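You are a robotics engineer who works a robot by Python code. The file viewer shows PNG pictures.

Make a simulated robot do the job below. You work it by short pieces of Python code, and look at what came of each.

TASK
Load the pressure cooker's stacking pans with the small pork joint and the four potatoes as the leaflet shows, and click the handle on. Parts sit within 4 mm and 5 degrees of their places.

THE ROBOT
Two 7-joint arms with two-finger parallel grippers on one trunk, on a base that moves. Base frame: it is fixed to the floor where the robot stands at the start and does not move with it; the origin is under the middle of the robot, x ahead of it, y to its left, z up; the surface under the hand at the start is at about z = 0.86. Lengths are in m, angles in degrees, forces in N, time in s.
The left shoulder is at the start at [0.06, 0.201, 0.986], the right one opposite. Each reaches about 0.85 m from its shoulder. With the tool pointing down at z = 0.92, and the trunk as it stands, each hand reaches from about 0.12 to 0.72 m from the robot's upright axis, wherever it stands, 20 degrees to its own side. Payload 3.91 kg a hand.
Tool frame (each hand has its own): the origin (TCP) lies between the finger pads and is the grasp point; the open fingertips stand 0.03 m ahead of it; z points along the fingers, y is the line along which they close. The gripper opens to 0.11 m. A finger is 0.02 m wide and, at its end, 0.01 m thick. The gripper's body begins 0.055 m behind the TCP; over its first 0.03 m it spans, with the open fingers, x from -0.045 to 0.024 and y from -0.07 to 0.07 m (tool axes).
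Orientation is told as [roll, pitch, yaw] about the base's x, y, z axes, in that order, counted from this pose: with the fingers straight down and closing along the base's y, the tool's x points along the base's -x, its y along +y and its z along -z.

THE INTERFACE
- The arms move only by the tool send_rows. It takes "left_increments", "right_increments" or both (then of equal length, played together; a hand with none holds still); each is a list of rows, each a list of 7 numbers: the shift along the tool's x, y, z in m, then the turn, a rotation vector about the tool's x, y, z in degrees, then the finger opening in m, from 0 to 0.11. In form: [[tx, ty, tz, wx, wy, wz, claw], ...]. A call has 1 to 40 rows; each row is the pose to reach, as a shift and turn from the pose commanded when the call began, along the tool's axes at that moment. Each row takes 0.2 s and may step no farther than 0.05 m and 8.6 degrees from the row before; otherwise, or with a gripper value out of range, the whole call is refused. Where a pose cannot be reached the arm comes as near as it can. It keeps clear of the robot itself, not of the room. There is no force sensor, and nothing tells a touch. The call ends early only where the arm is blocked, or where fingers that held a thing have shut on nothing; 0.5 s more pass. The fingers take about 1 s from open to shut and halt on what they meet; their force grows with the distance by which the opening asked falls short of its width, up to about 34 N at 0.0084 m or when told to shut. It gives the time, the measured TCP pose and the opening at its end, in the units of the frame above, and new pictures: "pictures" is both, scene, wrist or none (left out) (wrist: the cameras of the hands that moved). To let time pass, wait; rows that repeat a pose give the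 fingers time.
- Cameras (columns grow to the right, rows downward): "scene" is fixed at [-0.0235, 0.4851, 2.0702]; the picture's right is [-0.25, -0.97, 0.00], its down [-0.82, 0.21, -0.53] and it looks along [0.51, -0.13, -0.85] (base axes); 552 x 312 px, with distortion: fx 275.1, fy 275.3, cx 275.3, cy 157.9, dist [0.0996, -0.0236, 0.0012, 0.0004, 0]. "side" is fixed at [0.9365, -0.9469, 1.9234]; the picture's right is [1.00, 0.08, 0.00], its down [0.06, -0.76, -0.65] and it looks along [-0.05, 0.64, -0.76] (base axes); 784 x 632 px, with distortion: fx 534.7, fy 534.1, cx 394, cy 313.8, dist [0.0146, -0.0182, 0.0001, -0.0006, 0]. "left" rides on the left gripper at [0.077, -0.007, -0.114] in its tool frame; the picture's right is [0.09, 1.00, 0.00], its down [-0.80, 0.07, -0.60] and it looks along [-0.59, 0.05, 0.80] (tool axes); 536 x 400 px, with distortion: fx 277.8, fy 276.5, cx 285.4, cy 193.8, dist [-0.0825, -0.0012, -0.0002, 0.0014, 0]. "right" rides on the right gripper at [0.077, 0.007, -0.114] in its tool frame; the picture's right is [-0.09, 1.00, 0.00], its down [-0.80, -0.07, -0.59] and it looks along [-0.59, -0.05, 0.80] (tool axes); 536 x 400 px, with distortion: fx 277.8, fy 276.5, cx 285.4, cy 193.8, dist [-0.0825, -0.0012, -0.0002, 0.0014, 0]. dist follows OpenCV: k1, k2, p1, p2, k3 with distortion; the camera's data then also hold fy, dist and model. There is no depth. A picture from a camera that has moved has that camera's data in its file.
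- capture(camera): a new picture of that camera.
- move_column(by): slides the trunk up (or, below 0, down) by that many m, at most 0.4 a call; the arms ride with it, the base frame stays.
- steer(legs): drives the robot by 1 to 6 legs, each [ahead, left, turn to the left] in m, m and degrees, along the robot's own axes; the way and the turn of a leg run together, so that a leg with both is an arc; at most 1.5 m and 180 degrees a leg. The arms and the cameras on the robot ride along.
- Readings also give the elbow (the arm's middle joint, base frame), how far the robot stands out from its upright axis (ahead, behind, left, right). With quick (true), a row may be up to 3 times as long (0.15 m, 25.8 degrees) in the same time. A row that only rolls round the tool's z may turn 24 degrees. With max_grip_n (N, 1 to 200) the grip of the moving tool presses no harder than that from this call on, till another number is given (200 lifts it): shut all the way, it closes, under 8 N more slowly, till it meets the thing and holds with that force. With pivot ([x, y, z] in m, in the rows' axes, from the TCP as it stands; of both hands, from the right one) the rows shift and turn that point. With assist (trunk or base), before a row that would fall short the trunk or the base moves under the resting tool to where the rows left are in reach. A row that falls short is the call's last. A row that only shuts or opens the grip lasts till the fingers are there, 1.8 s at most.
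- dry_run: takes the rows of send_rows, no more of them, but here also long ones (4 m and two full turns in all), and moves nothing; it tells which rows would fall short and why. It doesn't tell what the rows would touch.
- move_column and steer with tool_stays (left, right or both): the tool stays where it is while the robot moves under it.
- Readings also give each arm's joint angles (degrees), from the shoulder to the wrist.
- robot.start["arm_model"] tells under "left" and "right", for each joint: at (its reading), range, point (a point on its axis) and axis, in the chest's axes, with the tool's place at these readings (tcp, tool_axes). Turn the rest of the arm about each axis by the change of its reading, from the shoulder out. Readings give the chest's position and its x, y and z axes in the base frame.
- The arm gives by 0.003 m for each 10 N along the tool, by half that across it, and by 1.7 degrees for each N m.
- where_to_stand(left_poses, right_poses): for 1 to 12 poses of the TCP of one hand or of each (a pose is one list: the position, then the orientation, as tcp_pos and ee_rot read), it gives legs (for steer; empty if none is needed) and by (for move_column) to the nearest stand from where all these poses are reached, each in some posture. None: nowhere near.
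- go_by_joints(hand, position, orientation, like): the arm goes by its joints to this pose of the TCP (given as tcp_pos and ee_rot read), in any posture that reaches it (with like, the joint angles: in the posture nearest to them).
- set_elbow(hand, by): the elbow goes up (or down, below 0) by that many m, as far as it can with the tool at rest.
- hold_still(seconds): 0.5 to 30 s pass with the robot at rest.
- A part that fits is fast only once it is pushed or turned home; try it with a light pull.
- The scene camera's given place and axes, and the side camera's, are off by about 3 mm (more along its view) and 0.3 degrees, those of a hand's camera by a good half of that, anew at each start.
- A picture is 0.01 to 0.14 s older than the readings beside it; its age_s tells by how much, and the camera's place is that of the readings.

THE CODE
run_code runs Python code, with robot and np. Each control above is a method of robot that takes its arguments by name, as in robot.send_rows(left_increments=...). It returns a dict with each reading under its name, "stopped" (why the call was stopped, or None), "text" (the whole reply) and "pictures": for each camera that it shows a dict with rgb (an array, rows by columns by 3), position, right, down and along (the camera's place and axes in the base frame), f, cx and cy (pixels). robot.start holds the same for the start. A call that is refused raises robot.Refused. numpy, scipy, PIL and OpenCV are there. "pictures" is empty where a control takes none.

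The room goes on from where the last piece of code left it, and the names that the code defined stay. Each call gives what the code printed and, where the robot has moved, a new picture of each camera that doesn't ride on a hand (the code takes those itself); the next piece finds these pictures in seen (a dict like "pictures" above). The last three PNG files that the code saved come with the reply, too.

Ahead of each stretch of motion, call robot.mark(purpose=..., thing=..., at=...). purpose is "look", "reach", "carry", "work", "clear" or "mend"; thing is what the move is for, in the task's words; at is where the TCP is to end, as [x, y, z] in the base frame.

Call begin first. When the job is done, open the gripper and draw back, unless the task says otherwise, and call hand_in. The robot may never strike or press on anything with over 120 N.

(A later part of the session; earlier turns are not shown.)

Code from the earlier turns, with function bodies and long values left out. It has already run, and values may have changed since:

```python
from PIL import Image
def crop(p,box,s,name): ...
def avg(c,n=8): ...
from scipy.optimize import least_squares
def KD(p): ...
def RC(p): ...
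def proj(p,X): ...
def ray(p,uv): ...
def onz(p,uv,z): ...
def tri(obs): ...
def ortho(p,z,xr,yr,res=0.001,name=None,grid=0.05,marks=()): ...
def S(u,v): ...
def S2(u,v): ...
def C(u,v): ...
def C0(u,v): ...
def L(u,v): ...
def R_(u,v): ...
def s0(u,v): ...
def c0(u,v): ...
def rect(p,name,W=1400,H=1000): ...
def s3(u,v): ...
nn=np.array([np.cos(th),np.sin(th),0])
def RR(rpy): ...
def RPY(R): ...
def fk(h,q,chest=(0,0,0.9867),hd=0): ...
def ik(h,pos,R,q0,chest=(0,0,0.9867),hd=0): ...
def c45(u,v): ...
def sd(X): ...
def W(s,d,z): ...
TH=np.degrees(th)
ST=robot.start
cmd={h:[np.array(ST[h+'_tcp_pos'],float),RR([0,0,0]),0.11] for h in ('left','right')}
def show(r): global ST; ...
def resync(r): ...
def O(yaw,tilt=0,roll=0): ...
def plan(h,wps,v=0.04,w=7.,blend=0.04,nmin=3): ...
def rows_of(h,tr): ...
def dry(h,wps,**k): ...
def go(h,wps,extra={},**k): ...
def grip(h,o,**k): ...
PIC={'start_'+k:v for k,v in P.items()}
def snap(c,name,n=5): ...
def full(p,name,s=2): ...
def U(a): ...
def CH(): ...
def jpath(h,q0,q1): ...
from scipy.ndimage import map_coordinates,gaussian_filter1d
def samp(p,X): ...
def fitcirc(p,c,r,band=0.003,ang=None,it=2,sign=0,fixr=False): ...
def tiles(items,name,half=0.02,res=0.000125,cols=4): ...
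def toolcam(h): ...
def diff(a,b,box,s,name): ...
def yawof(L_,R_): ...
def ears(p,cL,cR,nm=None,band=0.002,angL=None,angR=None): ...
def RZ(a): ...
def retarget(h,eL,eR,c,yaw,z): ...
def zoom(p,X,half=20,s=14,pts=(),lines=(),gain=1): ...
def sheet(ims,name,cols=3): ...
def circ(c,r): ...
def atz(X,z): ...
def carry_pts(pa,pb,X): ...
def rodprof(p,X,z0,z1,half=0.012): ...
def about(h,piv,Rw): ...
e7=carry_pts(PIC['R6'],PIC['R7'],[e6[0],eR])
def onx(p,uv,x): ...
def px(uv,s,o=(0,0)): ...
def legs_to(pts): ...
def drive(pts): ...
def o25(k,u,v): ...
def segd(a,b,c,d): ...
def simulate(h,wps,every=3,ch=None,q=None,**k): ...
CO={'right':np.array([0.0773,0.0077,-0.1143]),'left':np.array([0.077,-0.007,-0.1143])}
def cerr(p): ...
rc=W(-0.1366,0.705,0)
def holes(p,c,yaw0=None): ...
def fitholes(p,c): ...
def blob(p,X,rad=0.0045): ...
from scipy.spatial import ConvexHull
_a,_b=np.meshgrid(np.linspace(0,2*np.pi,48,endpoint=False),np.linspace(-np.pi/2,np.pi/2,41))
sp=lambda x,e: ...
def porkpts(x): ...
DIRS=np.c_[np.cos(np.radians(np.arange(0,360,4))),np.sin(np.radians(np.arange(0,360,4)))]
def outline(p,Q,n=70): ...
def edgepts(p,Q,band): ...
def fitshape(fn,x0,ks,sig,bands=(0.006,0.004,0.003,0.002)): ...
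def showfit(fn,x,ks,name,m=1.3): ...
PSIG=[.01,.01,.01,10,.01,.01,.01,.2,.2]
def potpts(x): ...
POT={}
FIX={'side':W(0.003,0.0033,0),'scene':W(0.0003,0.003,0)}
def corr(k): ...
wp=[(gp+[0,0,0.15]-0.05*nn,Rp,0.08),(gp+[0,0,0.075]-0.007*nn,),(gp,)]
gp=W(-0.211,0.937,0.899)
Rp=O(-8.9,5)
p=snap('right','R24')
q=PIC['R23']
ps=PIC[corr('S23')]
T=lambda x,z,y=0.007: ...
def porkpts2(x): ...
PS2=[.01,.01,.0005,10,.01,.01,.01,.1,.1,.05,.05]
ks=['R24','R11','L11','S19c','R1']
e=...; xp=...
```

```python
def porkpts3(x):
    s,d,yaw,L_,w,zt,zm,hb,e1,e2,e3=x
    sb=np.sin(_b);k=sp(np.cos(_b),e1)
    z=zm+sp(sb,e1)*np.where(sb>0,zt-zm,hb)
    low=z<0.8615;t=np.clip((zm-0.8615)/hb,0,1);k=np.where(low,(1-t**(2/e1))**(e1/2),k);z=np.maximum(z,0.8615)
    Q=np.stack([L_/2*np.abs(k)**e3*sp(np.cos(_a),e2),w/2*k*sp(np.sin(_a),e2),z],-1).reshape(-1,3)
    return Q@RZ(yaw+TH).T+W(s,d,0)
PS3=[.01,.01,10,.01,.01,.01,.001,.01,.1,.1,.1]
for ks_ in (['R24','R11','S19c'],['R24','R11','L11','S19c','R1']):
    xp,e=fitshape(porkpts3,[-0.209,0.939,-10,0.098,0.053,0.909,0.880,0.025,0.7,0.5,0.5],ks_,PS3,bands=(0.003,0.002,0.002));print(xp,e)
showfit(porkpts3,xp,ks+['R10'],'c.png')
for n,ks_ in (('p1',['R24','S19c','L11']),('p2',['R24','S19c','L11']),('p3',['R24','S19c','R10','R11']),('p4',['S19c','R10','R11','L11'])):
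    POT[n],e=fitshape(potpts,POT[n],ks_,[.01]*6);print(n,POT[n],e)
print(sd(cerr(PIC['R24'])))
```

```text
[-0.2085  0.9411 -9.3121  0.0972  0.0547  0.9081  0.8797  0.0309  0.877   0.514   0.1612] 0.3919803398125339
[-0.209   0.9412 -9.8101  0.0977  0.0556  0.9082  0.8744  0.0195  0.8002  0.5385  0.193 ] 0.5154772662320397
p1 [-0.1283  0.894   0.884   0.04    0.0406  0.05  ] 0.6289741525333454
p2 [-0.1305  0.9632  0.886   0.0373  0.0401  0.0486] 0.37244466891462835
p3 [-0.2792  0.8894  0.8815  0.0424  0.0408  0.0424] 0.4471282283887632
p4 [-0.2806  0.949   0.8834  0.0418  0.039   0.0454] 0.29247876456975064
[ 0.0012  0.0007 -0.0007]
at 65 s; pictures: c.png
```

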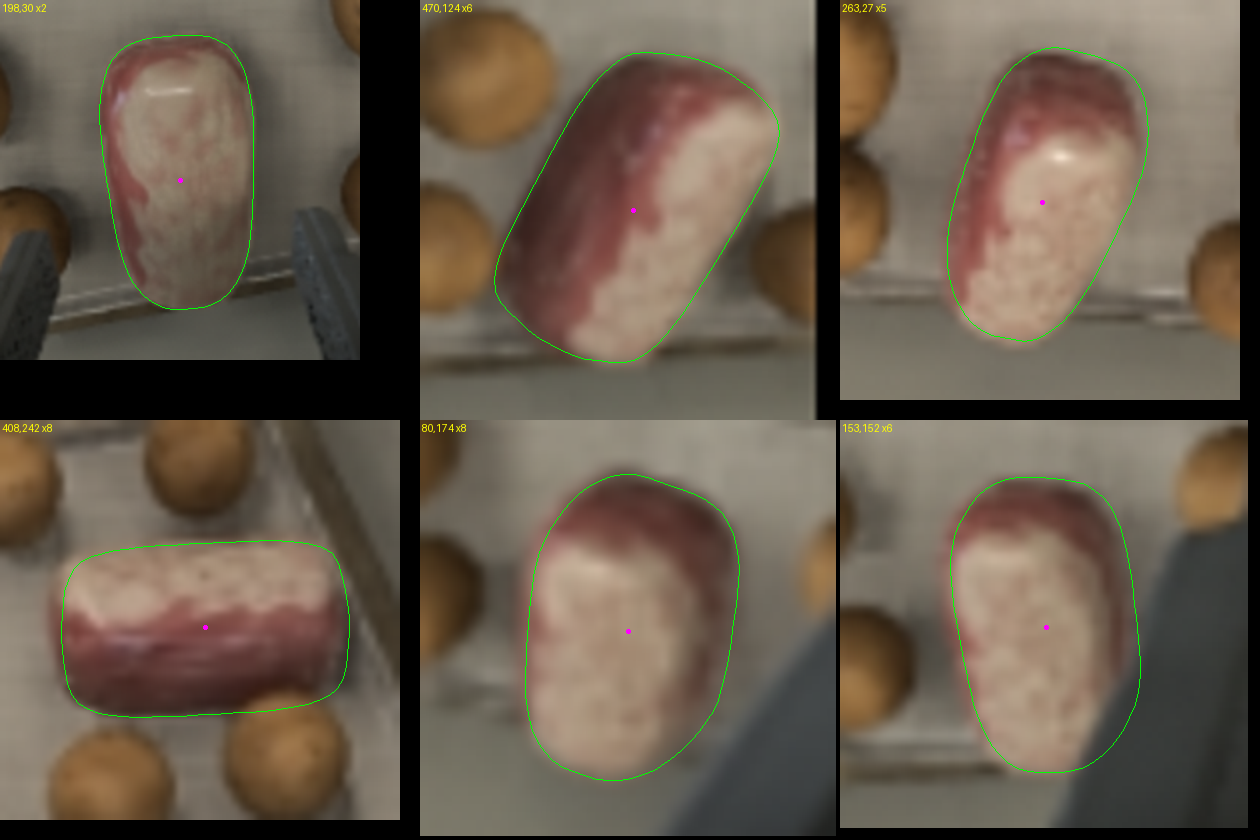

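```python
gp=W(-0.2093,0.938,0.8985);Rp=O(-9.5,5)
dry('right',[(gp,Rp)])
go('right',[(gp+[0,0,0.05]-0.003*nn,Rp),(gp,)],v=0.02,blend=0.01)
p=snap('right','R25');full(p,'a.png',2)
grip('right',0.0,max_grip_n=18)
snap('right','R26');snap('side','S26')
if 0.045<ST['right_opening']<0.06:
    robot.mark(purpose='carry',thing='small pork joint',at=atz(rc,0.921).tolist())
    go('right',[(gp+[0,0,0.03]-0.002*nn,),(gp+[0,0,0.08]-0.02*nn,)],v=0.025,blend=0.02)
    p=snap('right','R27');full(p,'b.png',2);snap('side','S27')
    sheet([zoom(PIC[corr(k)],X,28,12,[X]) for k,X in (('S26',gp),('S27',cmd['right'][0]))],'c.png')
```

```text
every row is in reach
stopped None t 66.9 chest [0.1393, 0.0649, 1.1366] base [0.1348, 0.067, 40.9]
  left sd [0.4045 0.7053 1.2002] [0.4, -32.9, 19.0] open 0.11 err mm [ 0.4 -0.2 -0.1] q [-3.8, 35.4, 11.3, 65.2, -23.0, 52.5, -6.4] elb [0.376 0.28  1.398]
  right sd [-0.2076  0.9379  0.8966] [-0.1, -4.8, 10.0] open 0.0695 err mm [-0.7  1.6 -1.9] q [24.3, 74.2, -13.0, 20.5, -6.0, 71.6, 5.3] elb [-0.185  0.619  1.177]
stopped None t 68.0 chest [0.1393, 0.0649, 1.1366] base [0.1348, 0.067, 40.9]
  left sd [0.4046 0.7053 1.2002] [0.4, -32.9, 19.0] open 0.11 err mm [ 0.4 -0.1 -0.1] q [-3.8, 35.4, 11.3, 65.2, -23.0, 52.5, -6.4] elb [0.376 0.28  1.398]
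  right sd [-0.2091  0.9371  0.8985] [-0.3, -5.0, 9.8] open 0.0573 err mm [-0.9 -0.1  0. ] q [24.3, 73.9, -13.1, 20.9, -6.1, 71.4, 5.3] elb [-0.183  0.616  1.177]
stopped None t 69.8 chest [0.1396, 0.065, 1.1365] base [0.1348, 0.067, 40.9]
  left sd [0.4056 0.7061 1.2013] [0.3, -32.8, 19.0] open 0.11 err mm [0.8 1.1 1. ] q [-3.8, 35.4, 11.3, 65.2, -23.0, 52.5, -6.4] elb [0.376 0.28  1.398]
  right sd [-0.2079  0.9174  0.9774] [-0.3, -4.8, 10.0] open 0.0571 err mm [-1.   1.1 -1.1] q [20.4, 60.6, -13.8, 34.6, -6.9, 71.6, 6.1] elb [-0.185  0.595  1.257]
at 70 s; pictures: scene, side, a.png, b.png, c.png
```

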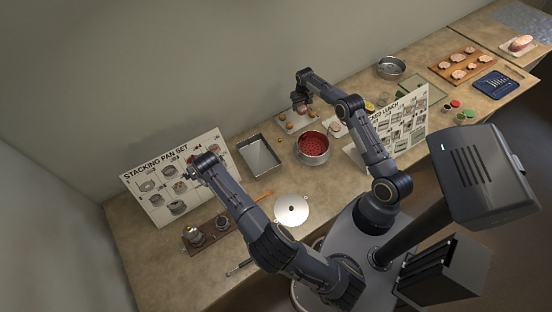

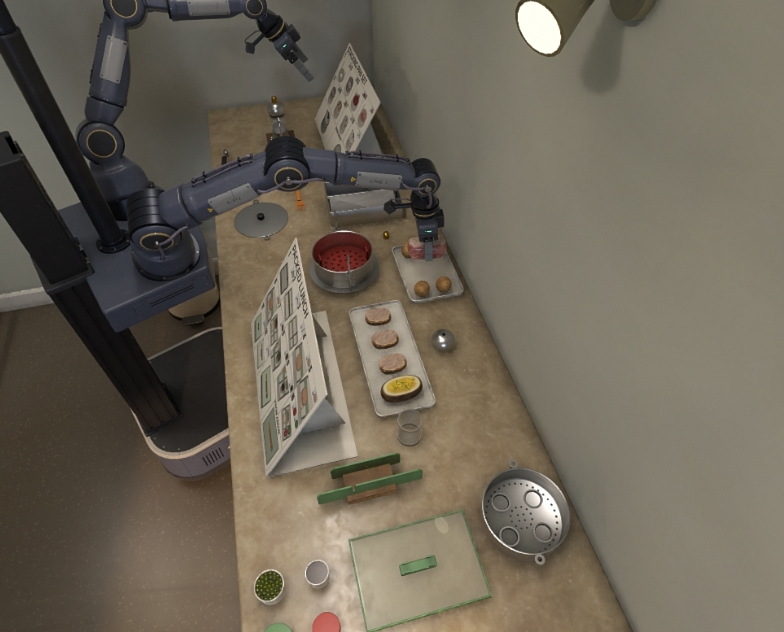

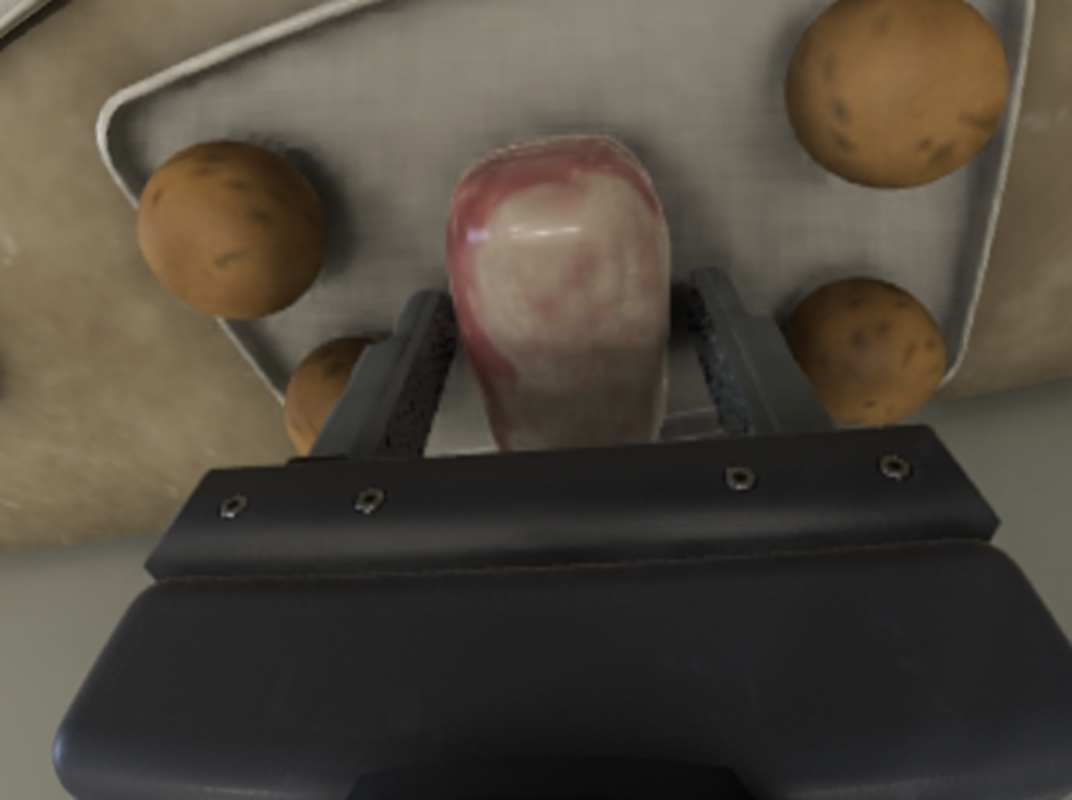

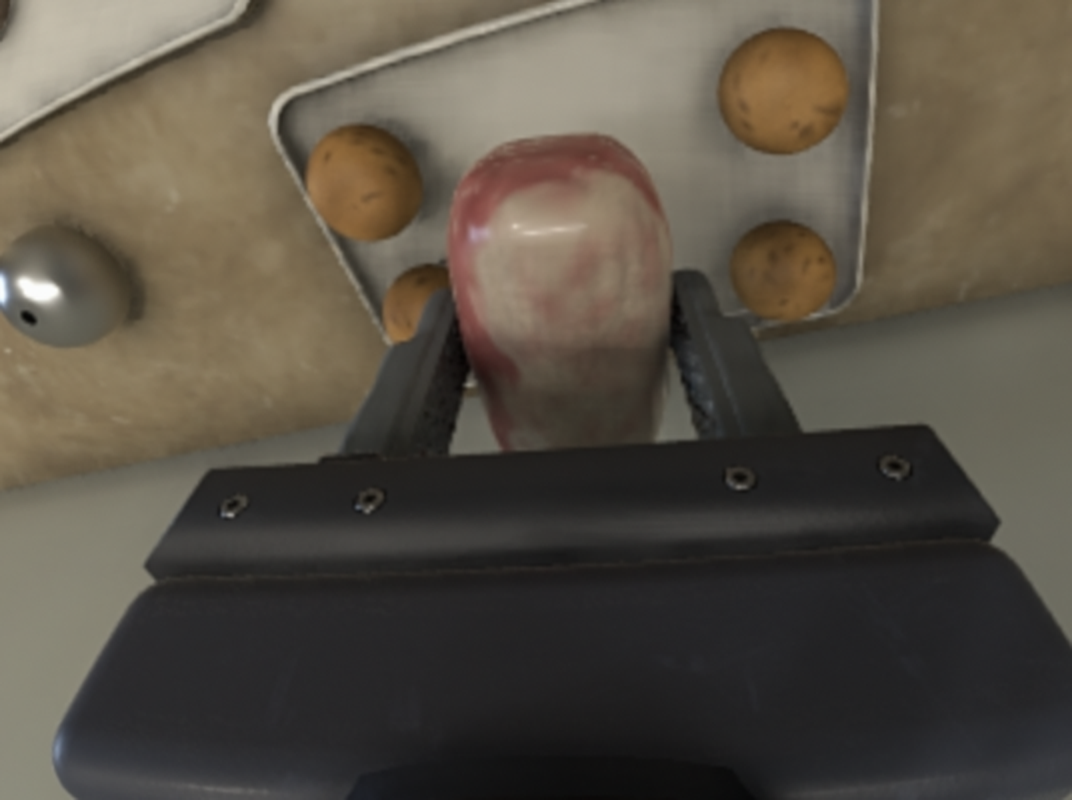

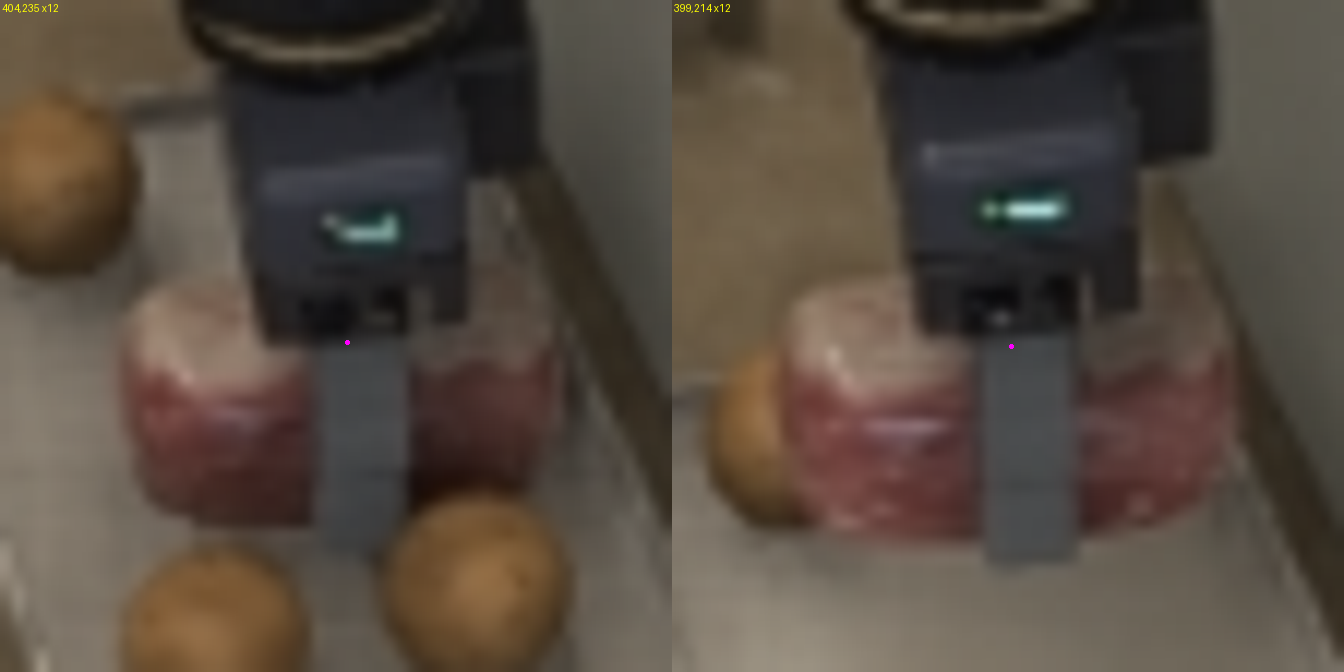

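```python
def tcpc(p): return p['position']-p['cmd'][1]@CO[p['cam']]
_ep=edgepts
def edgepts(p,Q,band):
    E_=_ep(p,Q,band)
    if p.get('cam')=='right': E_=E_[E_[:,1]<p.get('vmax',216)]
    return E_
PIC['R26']['vmax']=140
xp,e=fitshape(porkpts3,xp,['R24','R25','R11','S19c'],PS3,bands=(0.002,0.002));print(xp,e)
for k in ('R24','R25','R26','S19c','R11'):
    fn=lambda x:porkpts3(np.r_[x,xp[3:]])
    x,e=fitshape(fn,xp[:3],[k],PS3[:3],bands=(0.002,0.002));print(k,x,e)
    if k in('R25','R26'): print('   rel',RZ(-9.5+TH).T@(W(x[0],x[1],0.885)-tcpc(PIC[k])),sd(cerr(PIC[k])))
q=PIC['R26'];print((proj(PIC['S26c'],[q['cmd'][0]+q['cmd'][1]@[0,-0.04,0.01],q['cmd'][0]+q['cmd'][1]@[0,0,0.0135]])-[404,235]+.5)*12-.5)
ortho(PIC['R24'],0.886,(gp[0]-.07,gp[0]+.07),(gp[1]-.07,gp[1]+.07),0.0002,None,0,[gp[:2]]).rotate(-(TH-9.5),Image.BICUBIC).save('a.png')
```

```text
[-0.2083  0.9408 -9.4571  0.0967  0.0554  0.9069  0.8741  0.0202  0.7794  0.4799  0.1157] 0.43970185032431175
R24 [-0.2086  0.9413 -9.6335] 0.4028118357733206
R25 [-0.2079  0.9405 -8.7256] 0.4040242978074673
   rel [ 0.003  -0.0003 -0.0124] [ 0.0022 -0.0004 -0.0011]
R26 [-0.2061  0.9411 -1.7049] 0.46456661647954434
   rel [ 0.0025  0.0029 -0.0125] [ 0.0008  0.0001 -0.001 ]
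S19c [-0.206   0.9393 -8.4143] 0.24165769392496372
R11 [-0.2088  0.9412 -8.9786] 0.2629485029004286
[[371.6675 498.6563]
 [349.0476 384.2898]]
at 70 s; pictures: a.png
```

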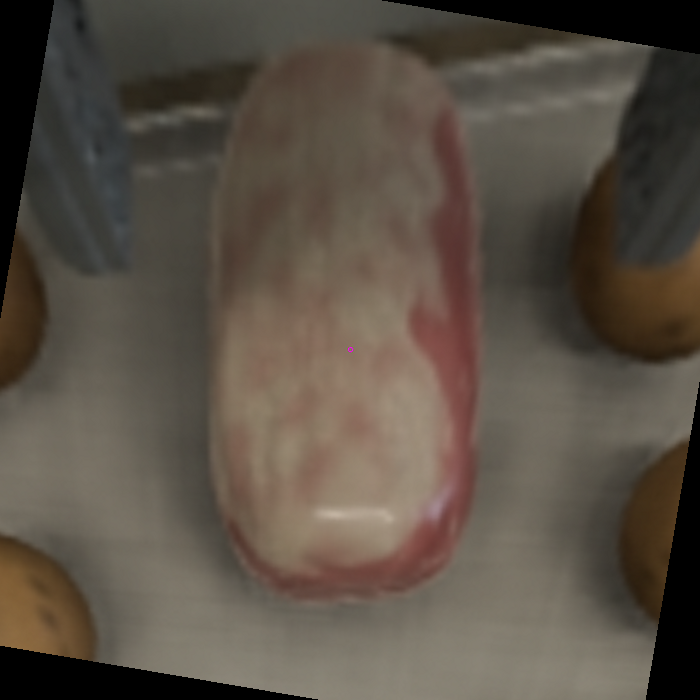

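```python
g=W(-0.1360,0.7052,0.9205)-0.0023*U(-90);Rp2=O(-90.3,5)
wp=[(W(-0.185,0.84,1.06),O(-38,5)),(atz(g,1.065)+0.02*nn,O(-84,5)),(atz(g,1.03),Rp2),(atz(g,0.985),)]
dry('right',wp)
go('right',wp,blend=0.03)
p=snap('right','R28');full(p,'a.png',2.5);print(sd(cerr(p)))
crop(snap('side','S28'),(290,170,400,300),8,'b.png');crop(snap('scene','C28'),(275,100,350,180),11,'c.png')
c,rr,e,m=fitcirc(p,atz(e7[0],0.934),0.009,0.003,it=3,sign=-1);print(sd(c),rr,e,m)
```

```text
every row is in reach
stopped None t 73.8 chest [0.1405, 0.0666, 1.1357] base [0.1348, 0.067, 40.9]
  left sd [0.4049 0.7053 1.1999] [0.4, -32.9, 19.0] open 0.11 err mm [ 0.2  0.2 -0.4] q [-3.8, 35.5, 11.3, 65.1, -23.0, 52.5, -6.5] elb [0.376 0.282 1.397]
  right sd [-0.1327  0.7061  0.9826] [-0.1, -5.2, -71.3] open 0.0571 err mm [ 0.5  1.2 -2.4] q [-12.7, 35.8, -37.0, 98.4, -5.0, 45.8, 98.2] elb [-0.126  0.482  1.41 ]
[ 0.002  -0.0008 -0.0022]
[-0.0465  0.7066  0.934 ] 0.006989325339745401 0.00044126199105516076 47
at 74 s; pictures: scene, side, a.png, b.png, c.png
```

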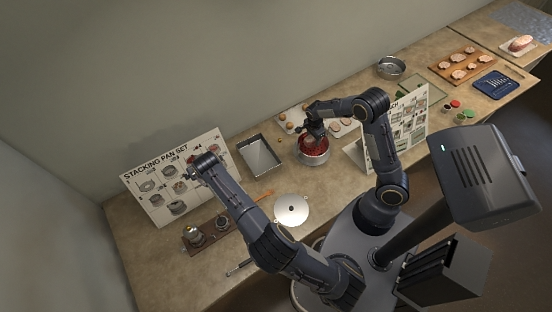

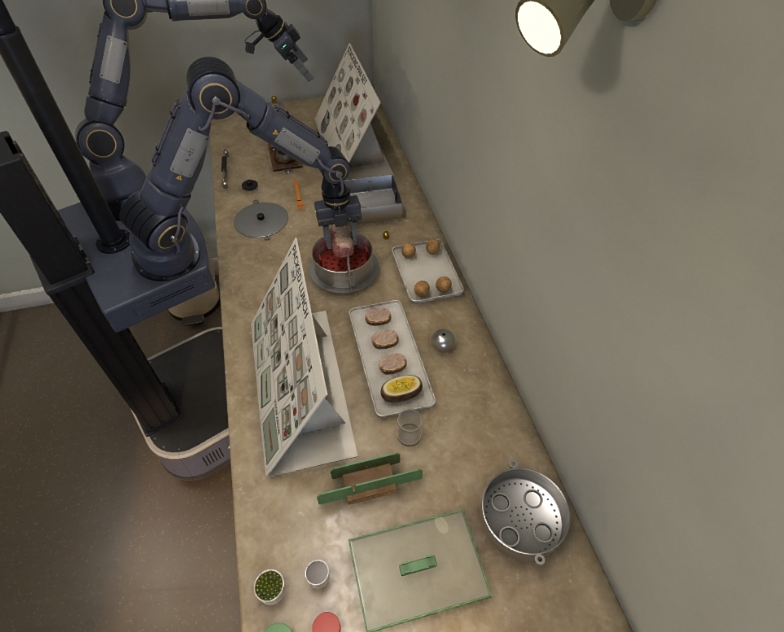

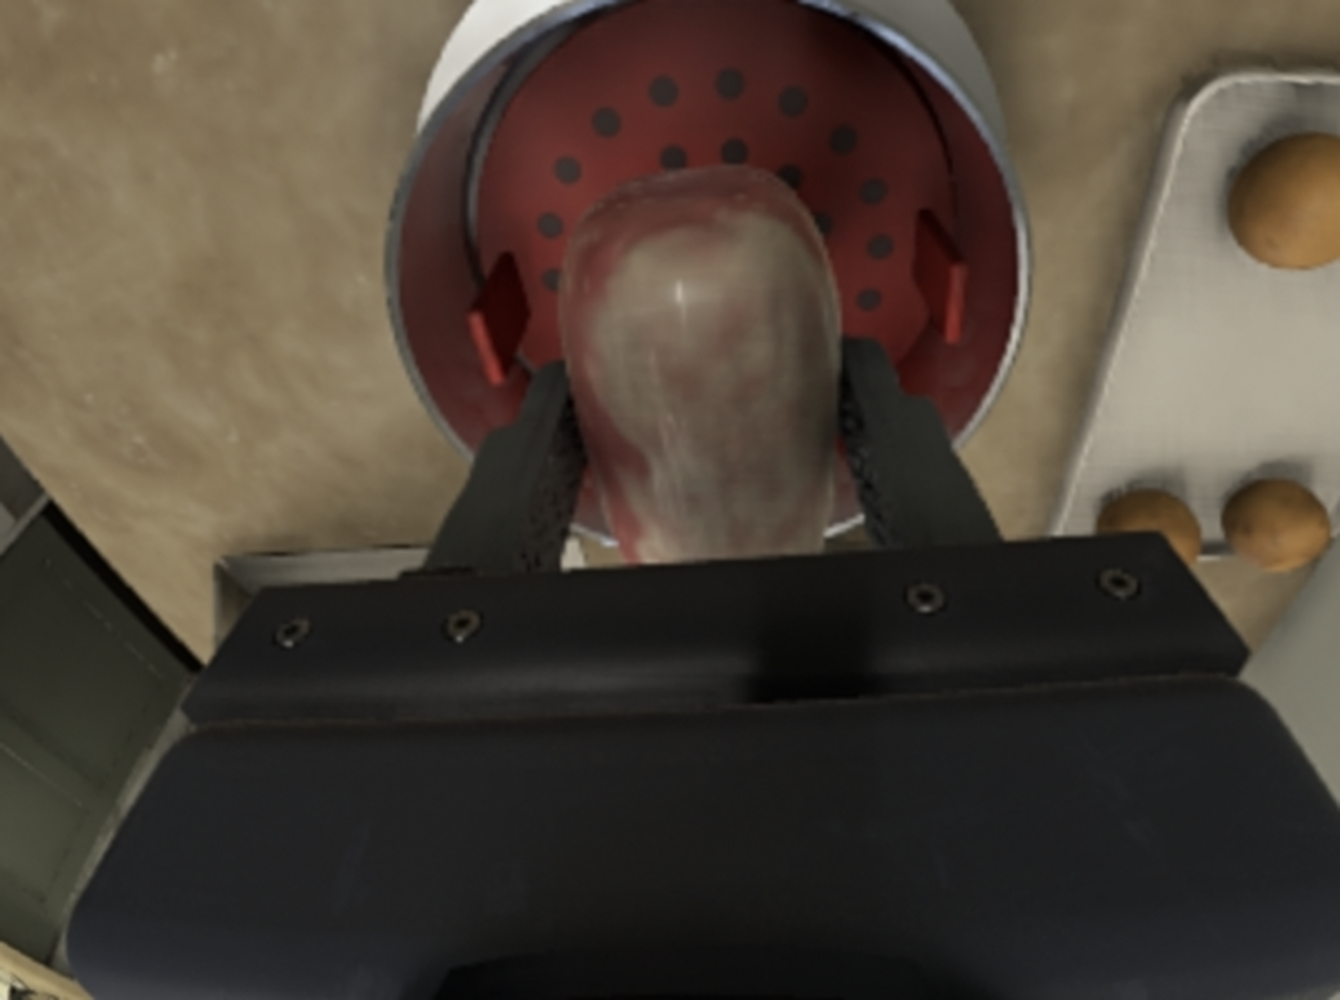

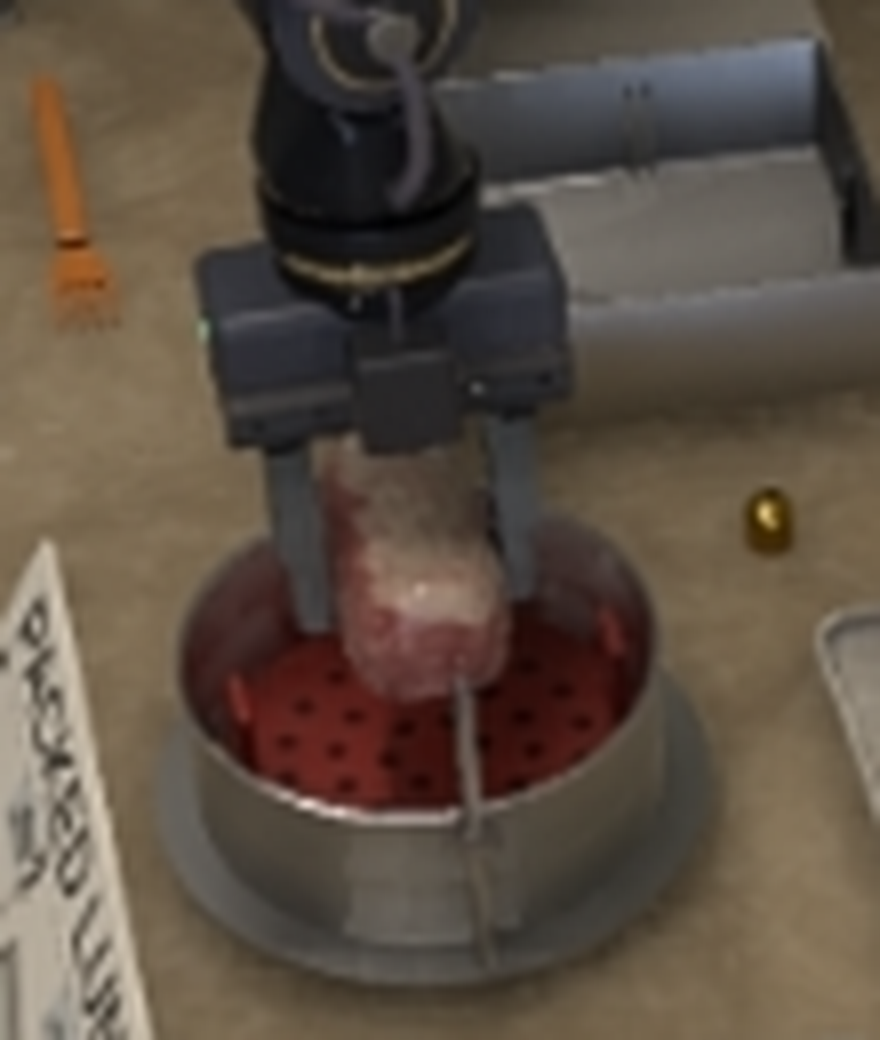

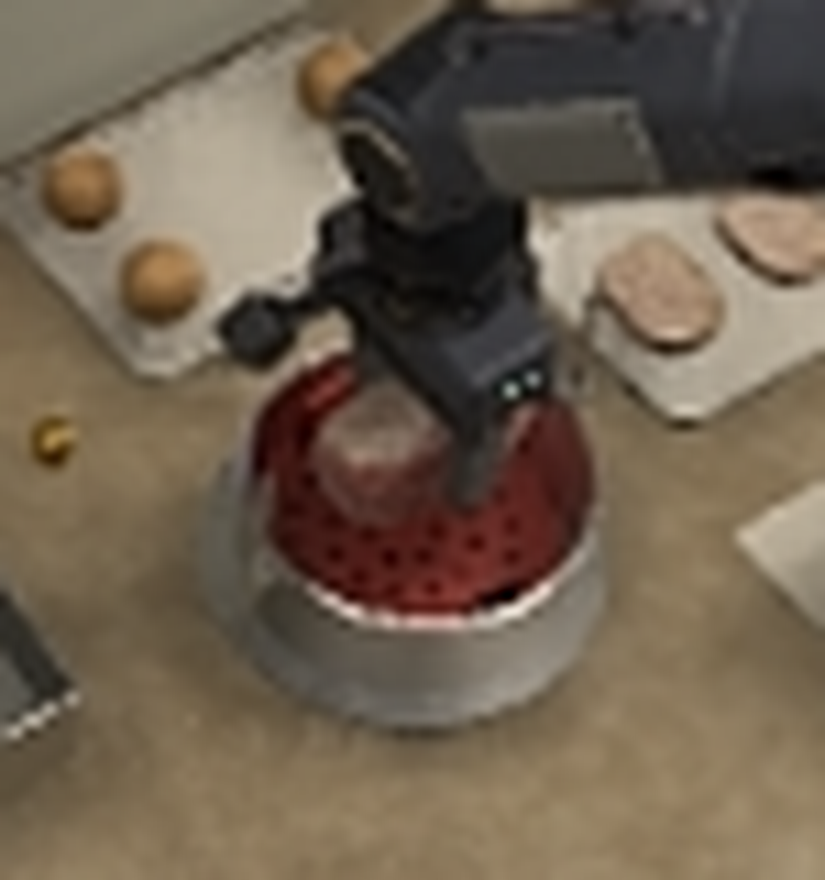

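```python
p=PIC['R28']
H=np.array([blob(p,x) for x in onz(p,px([(550,224),(568,170),(606,122),(664,90),(730,83),(792,100),(843,138),(873,190),(880,245),(869,298)],2.5),0.8832)])
f=least_squares(lambda x:np.linalg.norm(H[:,:2]-x[:2],axis=1)-x[2],[rc[0],rc[1],0.052]);tv=np.r_[f.x[:2],0.8832];print('trivet',sd(tv),f.x[2])
c,rr,e,m=fitcirc(p,atz(rc,0.934),0.0805,0.003,ang=np.r_[np.arange(-35,55,3),np.arange(130,215,3)],it=3);print('rim',sd(c),rr,e,m)
pkc=tcpc(p)+0.0023*U(-90);print('pork',sd(pkc))
dl=(0.6*tv+0.4*c)-pkc;dl[2]=0;print(sd(dl))
if np.linalg.norm(dl)<0.004:
    g=g+dl+[0,0,0.0003]
    go('right',[(atz(g,0.96),),(g,)],v=0.018,blend=0.01)
    p=snap('right','R29');full(p,'a.png',2);print(sd(cerr(p)))
    robot.mark(purpose='clear',thing='small pork joint',at=atz(g,1.06).tolist())
    grip('right',0.072)
    p=snap('right','R30')
    go('right',[(atz(g,1.06),)],v=0.035)
    p=snap('right','R31');full(p,'b.png',2.5);crop(snap('side','S31'),(290,170,400,300),8,'c.png')
```

```text
trivet [-0.1349  0.7056  0.8832] 0.051380608978507616
rim [-0.1341  0.7037  0.934 ] 0.07744729810278878 0.0001410075599515559 55
pork [-0.134   0.7044  0.9828]
[-0.0006  0.0005  0.    ]
stopped None t 75.3 chest [0.1406, 0.0667, 1.1358] base [0.1348, 0.067, 40.9]
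  left sd [0.4049 0.7053 1.1999] [0.4, -32.9, 19.0] open 0.11 err mm [ 0.2  0.2 -0.4] q [-3.8, 35.5, 11.3, 65.1, -23.0, 52.5, -6.4] elb [0.376 0.282 1.399]
  right sd [-0.1342  0.7064  0.9201] [-0.1, -5.2, -71.3] open 0.0571 err mm [ 0.7  0.3 -0.7] q [-7.4, 43.6, -34.3, 99.1, -2.2, 36.7, 96.6] elb [-0.111  0.517  1.379]
[ 0.0019 -0.0013 -0.0007]
stopped None t 76.1 chest [0.1404, 0.0666, 1.1358] base [0.1348, 0.067, 40.9]
  left sd [0.405  0.7052 1.1998] [0.4, -32.9, 19.0] open 0.11 err mm [ 0.1  0.2 -0.5] q [-3.8, 35.5, 11.3, 65.1, -23.0, 52.5, -6.5] elb [0.376 0.28  1.399]
  right sd [-0.1327  0.7066  0.9198] [-0.2, -5.1, -71.0] open 0.0721 err mm [ 0.4  1.8 -1. ] q [-7.3, 43.7, -34.3, 98.8, -2.2, 36.9, 96.5] elb [-0.111  0.517  1.379]
stopped None t 77.9 chest [0.1403, 0.0665, 1.1358] base [0.1348, 0.067, 40.9]
  left sd [0.405  0.7053 1.1998] [0.4, -32.9, 19.0] open 0.11 err mm [ 0.2  0.3 -0.5] q [-3.8, 35.6, 11.3, 65.0, -23.0, 52.6, -6.5] elb [0.376 0.28  1.399]
  right sd [-0.1344  0.7051  1.0593] [-0.1, -5.3, -71.2] open 0.0721 err mm [-0.5 -0.3 -0.7] q [-18.9, 28.1, -40.4, 94.6, -7.6, 57.9, 99.3] elb [-0.144  0.443  1.434]
at 78 s; pictures: scene, side, a.png, b.png, c.png
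```

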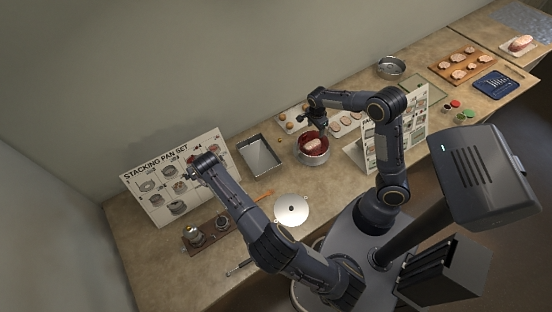

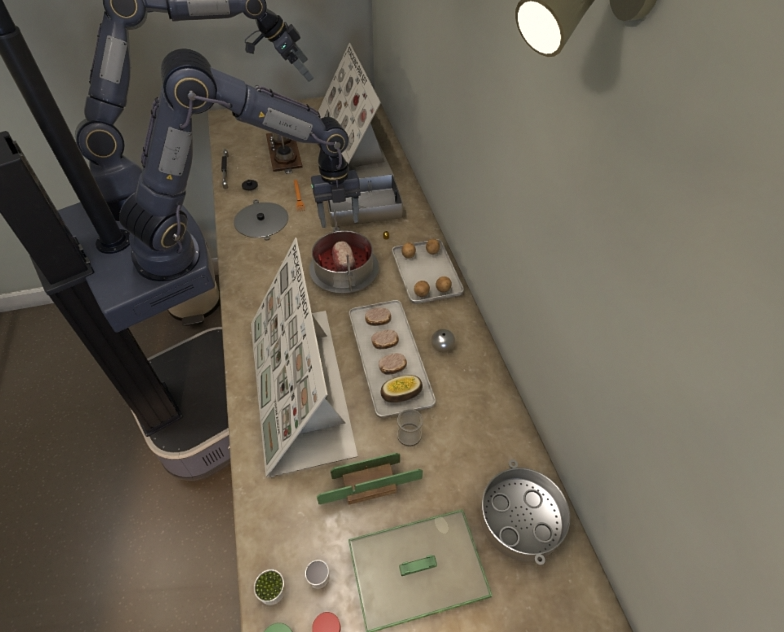

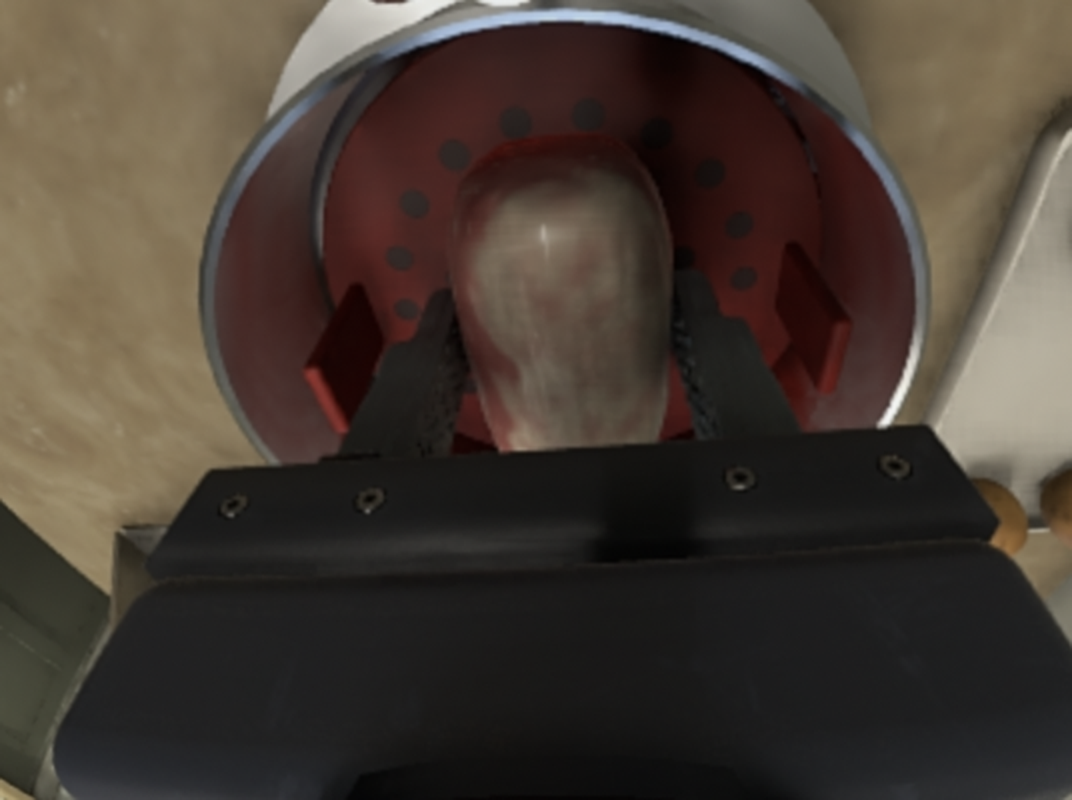

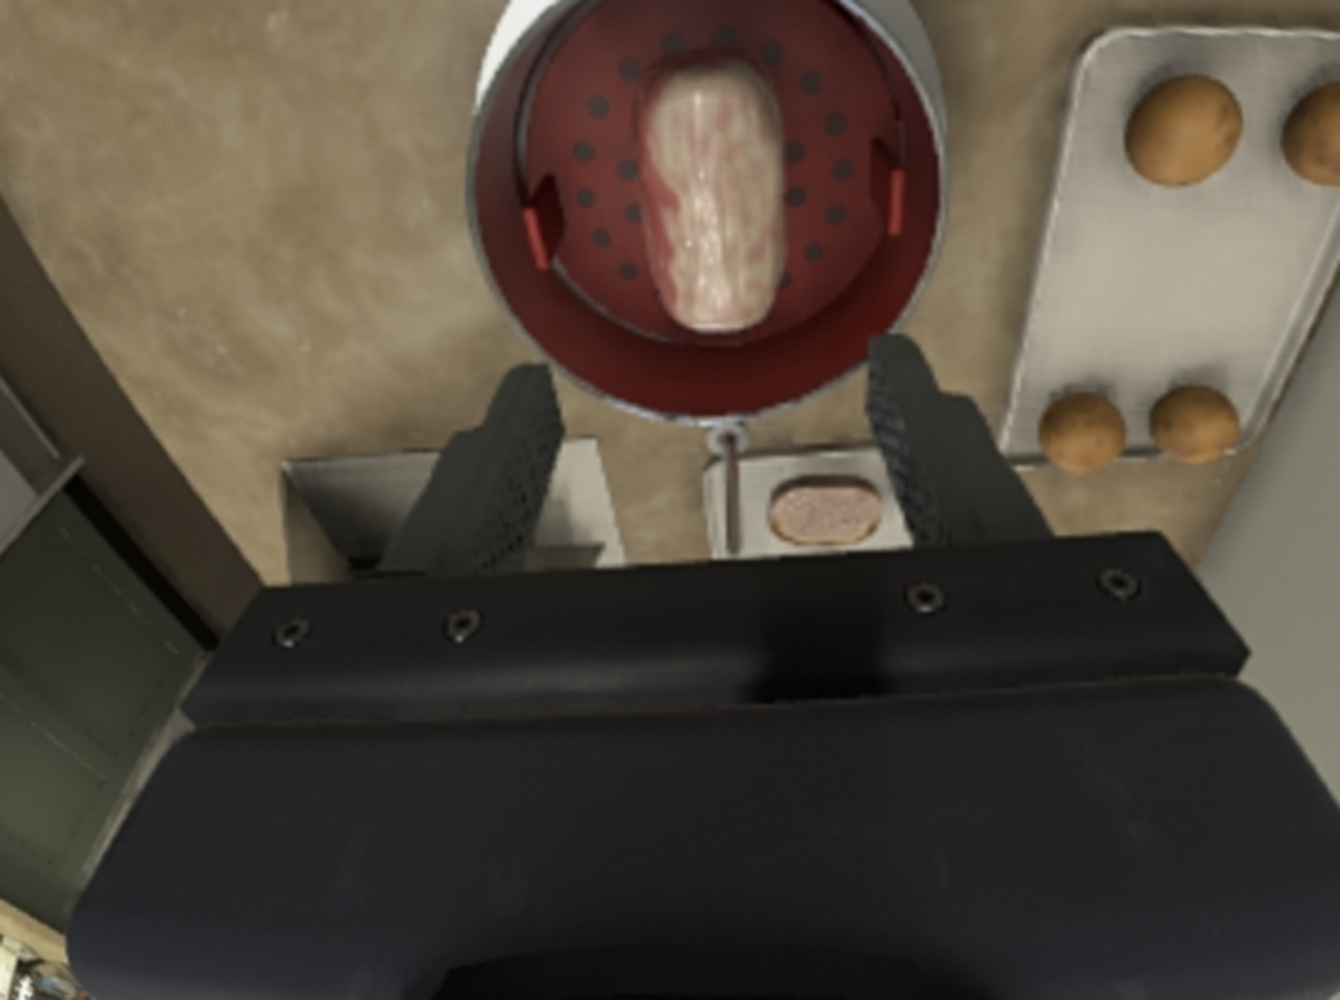

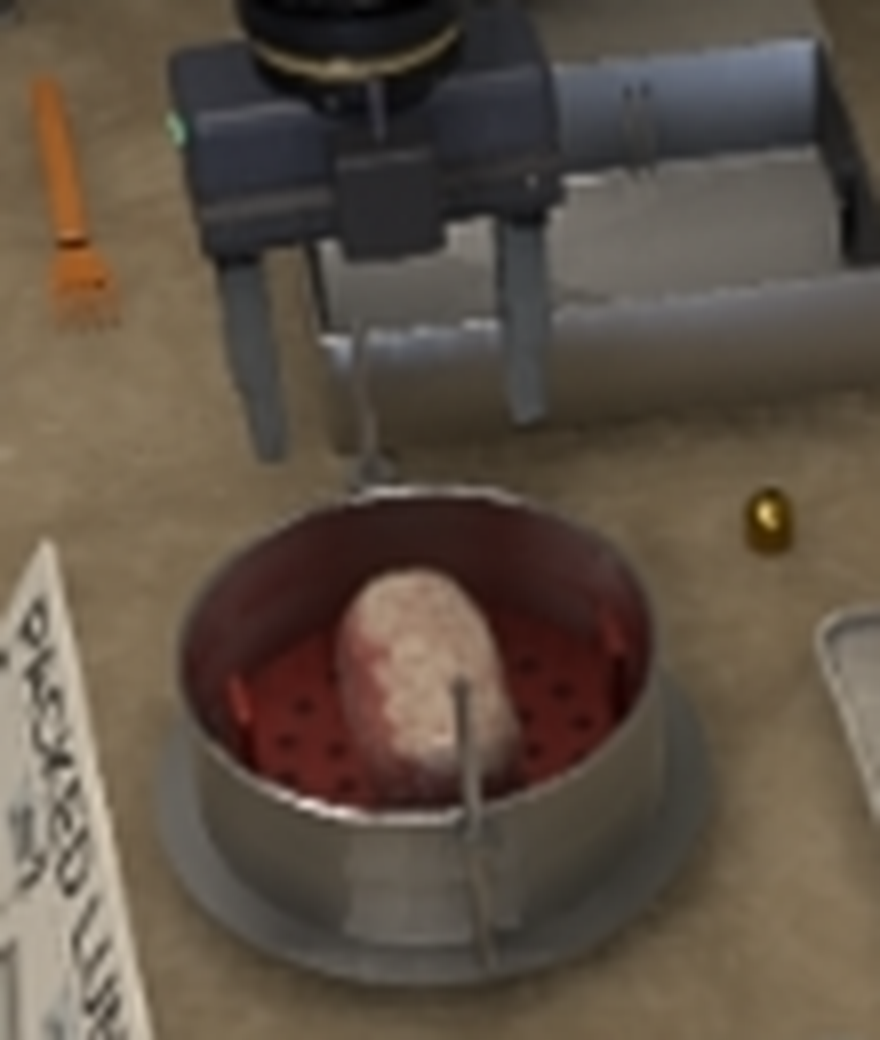

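```python
p=PIC['R31'];snap('scene','C31')
H=np.array([blob(p,x) for x in onz(p,px([(628,271),(601,238),(585,197),(583,151),(598,105),(629,68),(811,81),(835,123),(842,170),(835,214),(814,252)],2.5),0.8832)])
f=least_squares(lambda x:np.linalg.norm(H[:,:2]-x[:2],axis=1)-x[2],[rc[0],rc[1],0.052]);tv=np.r_[f.x[:2],0.8832];print('trivet',sd(tv),f.x[2])
c,rr,e,m=fitcirc(p,atz(rc,0.934),0.079,0.003,ang=np.arange(130,415,3),it=3,sign=1);print('rim',sd(c),rr,e,m)
fn=lambda x:porkpts3(np.r_[x,xp[3:]])+[0,0,0.0217]
showfit(fn,[sd(c)[0],sd(c)[1],-90],['R31','R30',corr('S31'),corr('C31')],'a.png',1.2)
# texture match of the pork: before pick (R24) against placed (R31)
def porktex(p,x,z):
    a,b=np.meshgrid(np.linspace(-0.018,0.018,37),np.linspace(-0.03,0.04,71));X=W(x[0],x[1],z)+b[...,None]*U(x[2])+a[...,None]*U(x[2]+90);X[...,2]-=(a/0.018)**2*0.006
    I=samp(p,X);t=(I[...,0]-I[...,1])/I.sum(2);return (t-t.mean())/t.std()
T0=porktex(PIC['R24'],[-0.2086,0.9408,-9.5],0.907)
f=least_squares(lambda x:(porktex(p,x,0.9287)-T0).ravel(),[-0.136,0.705,-90],x_scale=[.001,.001,1],diff_step=1e-4);print('pork',f.x,np.std(f.fun))
sc=W(-0.900,0.9106,0.909);syaw=-7.4
gs=sc+0.0805*U(syaw+70)+[0,0,0.003];Rs=O(syaw-20,11)
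wp=[(W(-0.128,0.76,1.22),Rs,0.04)]
q=simulate('right',wp);dry('right',wp)
ch=(W(-0.68,0.153,1.136),41);s=ik('right',gs,Rs,q,*ch);print(sd(gs),s,sd(fk('right',s[0],*ch)[0][3]))
print('wall',sd(onz(PIC['R24'],px([(0,602),(380,528),(1330,353)],2.5),0.86)),sd(onz(PIC['R11'],px([(100,541),(640,505)],2.5),0.86)))
```

```text
trivet [-0.1361  0.7036  0.8832] 0.05192092982203269
rim [-0.1358  0.7016  0.934 ] 0.07840666397705313 0.0002703102084511688 93
pork [ -0.134    0.7038 -90.1623] 0.3484988378453488
0 [-0.134  0.707  1.065] [-19.  28. -40.  94.  -8.  58.  98.] 0.0 elb [-0.144  0.443  1.434] leaf [np.float64(0.3), np.float64(0.244), np.float64(0.194)]
3 [-0.132  0.722  1.109] [-19.  25. -37.  89. -13.  64.  84.] 0.0 elb [-0.156  0.431  1.44 ] leaf [np.float64(0.303), np.float64(0.273), np.float64(0.202)]
6 [-0.13   0.739  1.158] [-19.  22. -34.  82. -16.  70.  66.] 0.0 elb [-0.167  0.423  1.444] leaf [np.float64(0.304), np.float64(0.303), np.float64(0.217)]
9 [-0.129  0.756  1.207] [-17.  21. -30.  74. -17.  76.  46.] 0.0 elb [-0.174  0.42   1.444] leaf [np.float64(0.304), np.float64(0.329), np.float64(0.241)]
11 [-0.128  0.76   1.22 ] [-17.  21. -29.  72. -17.  77.  41.] 0.0 elb [-0.175  0.421  1.444] leaf [np.float64(0.304), np.float64(0.334), np.float64(0.249)]
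every row is in reach
[-0.8285  0.9476  0.912 ] (array([ 13.9935,  73.0244, -19.0289,  27.8471,  -7.1313,  64.0809,  33.0898]), np.float64(0.019828880511313235), np.float64(0.006930351461212552)) [-0.8284  0.6143  1.2022]
wall [[-0.644   1.019   0.86  ]
 [-0.3836  1.0197  0.86  ]
 [ 0.0101  1.0224  0.86  ]] [[-1.2574  1.0237  0.86  ]
 [-0.7117  1.0218  0.86  ]]
at 78 s; pictures: scene, side, a.png
```

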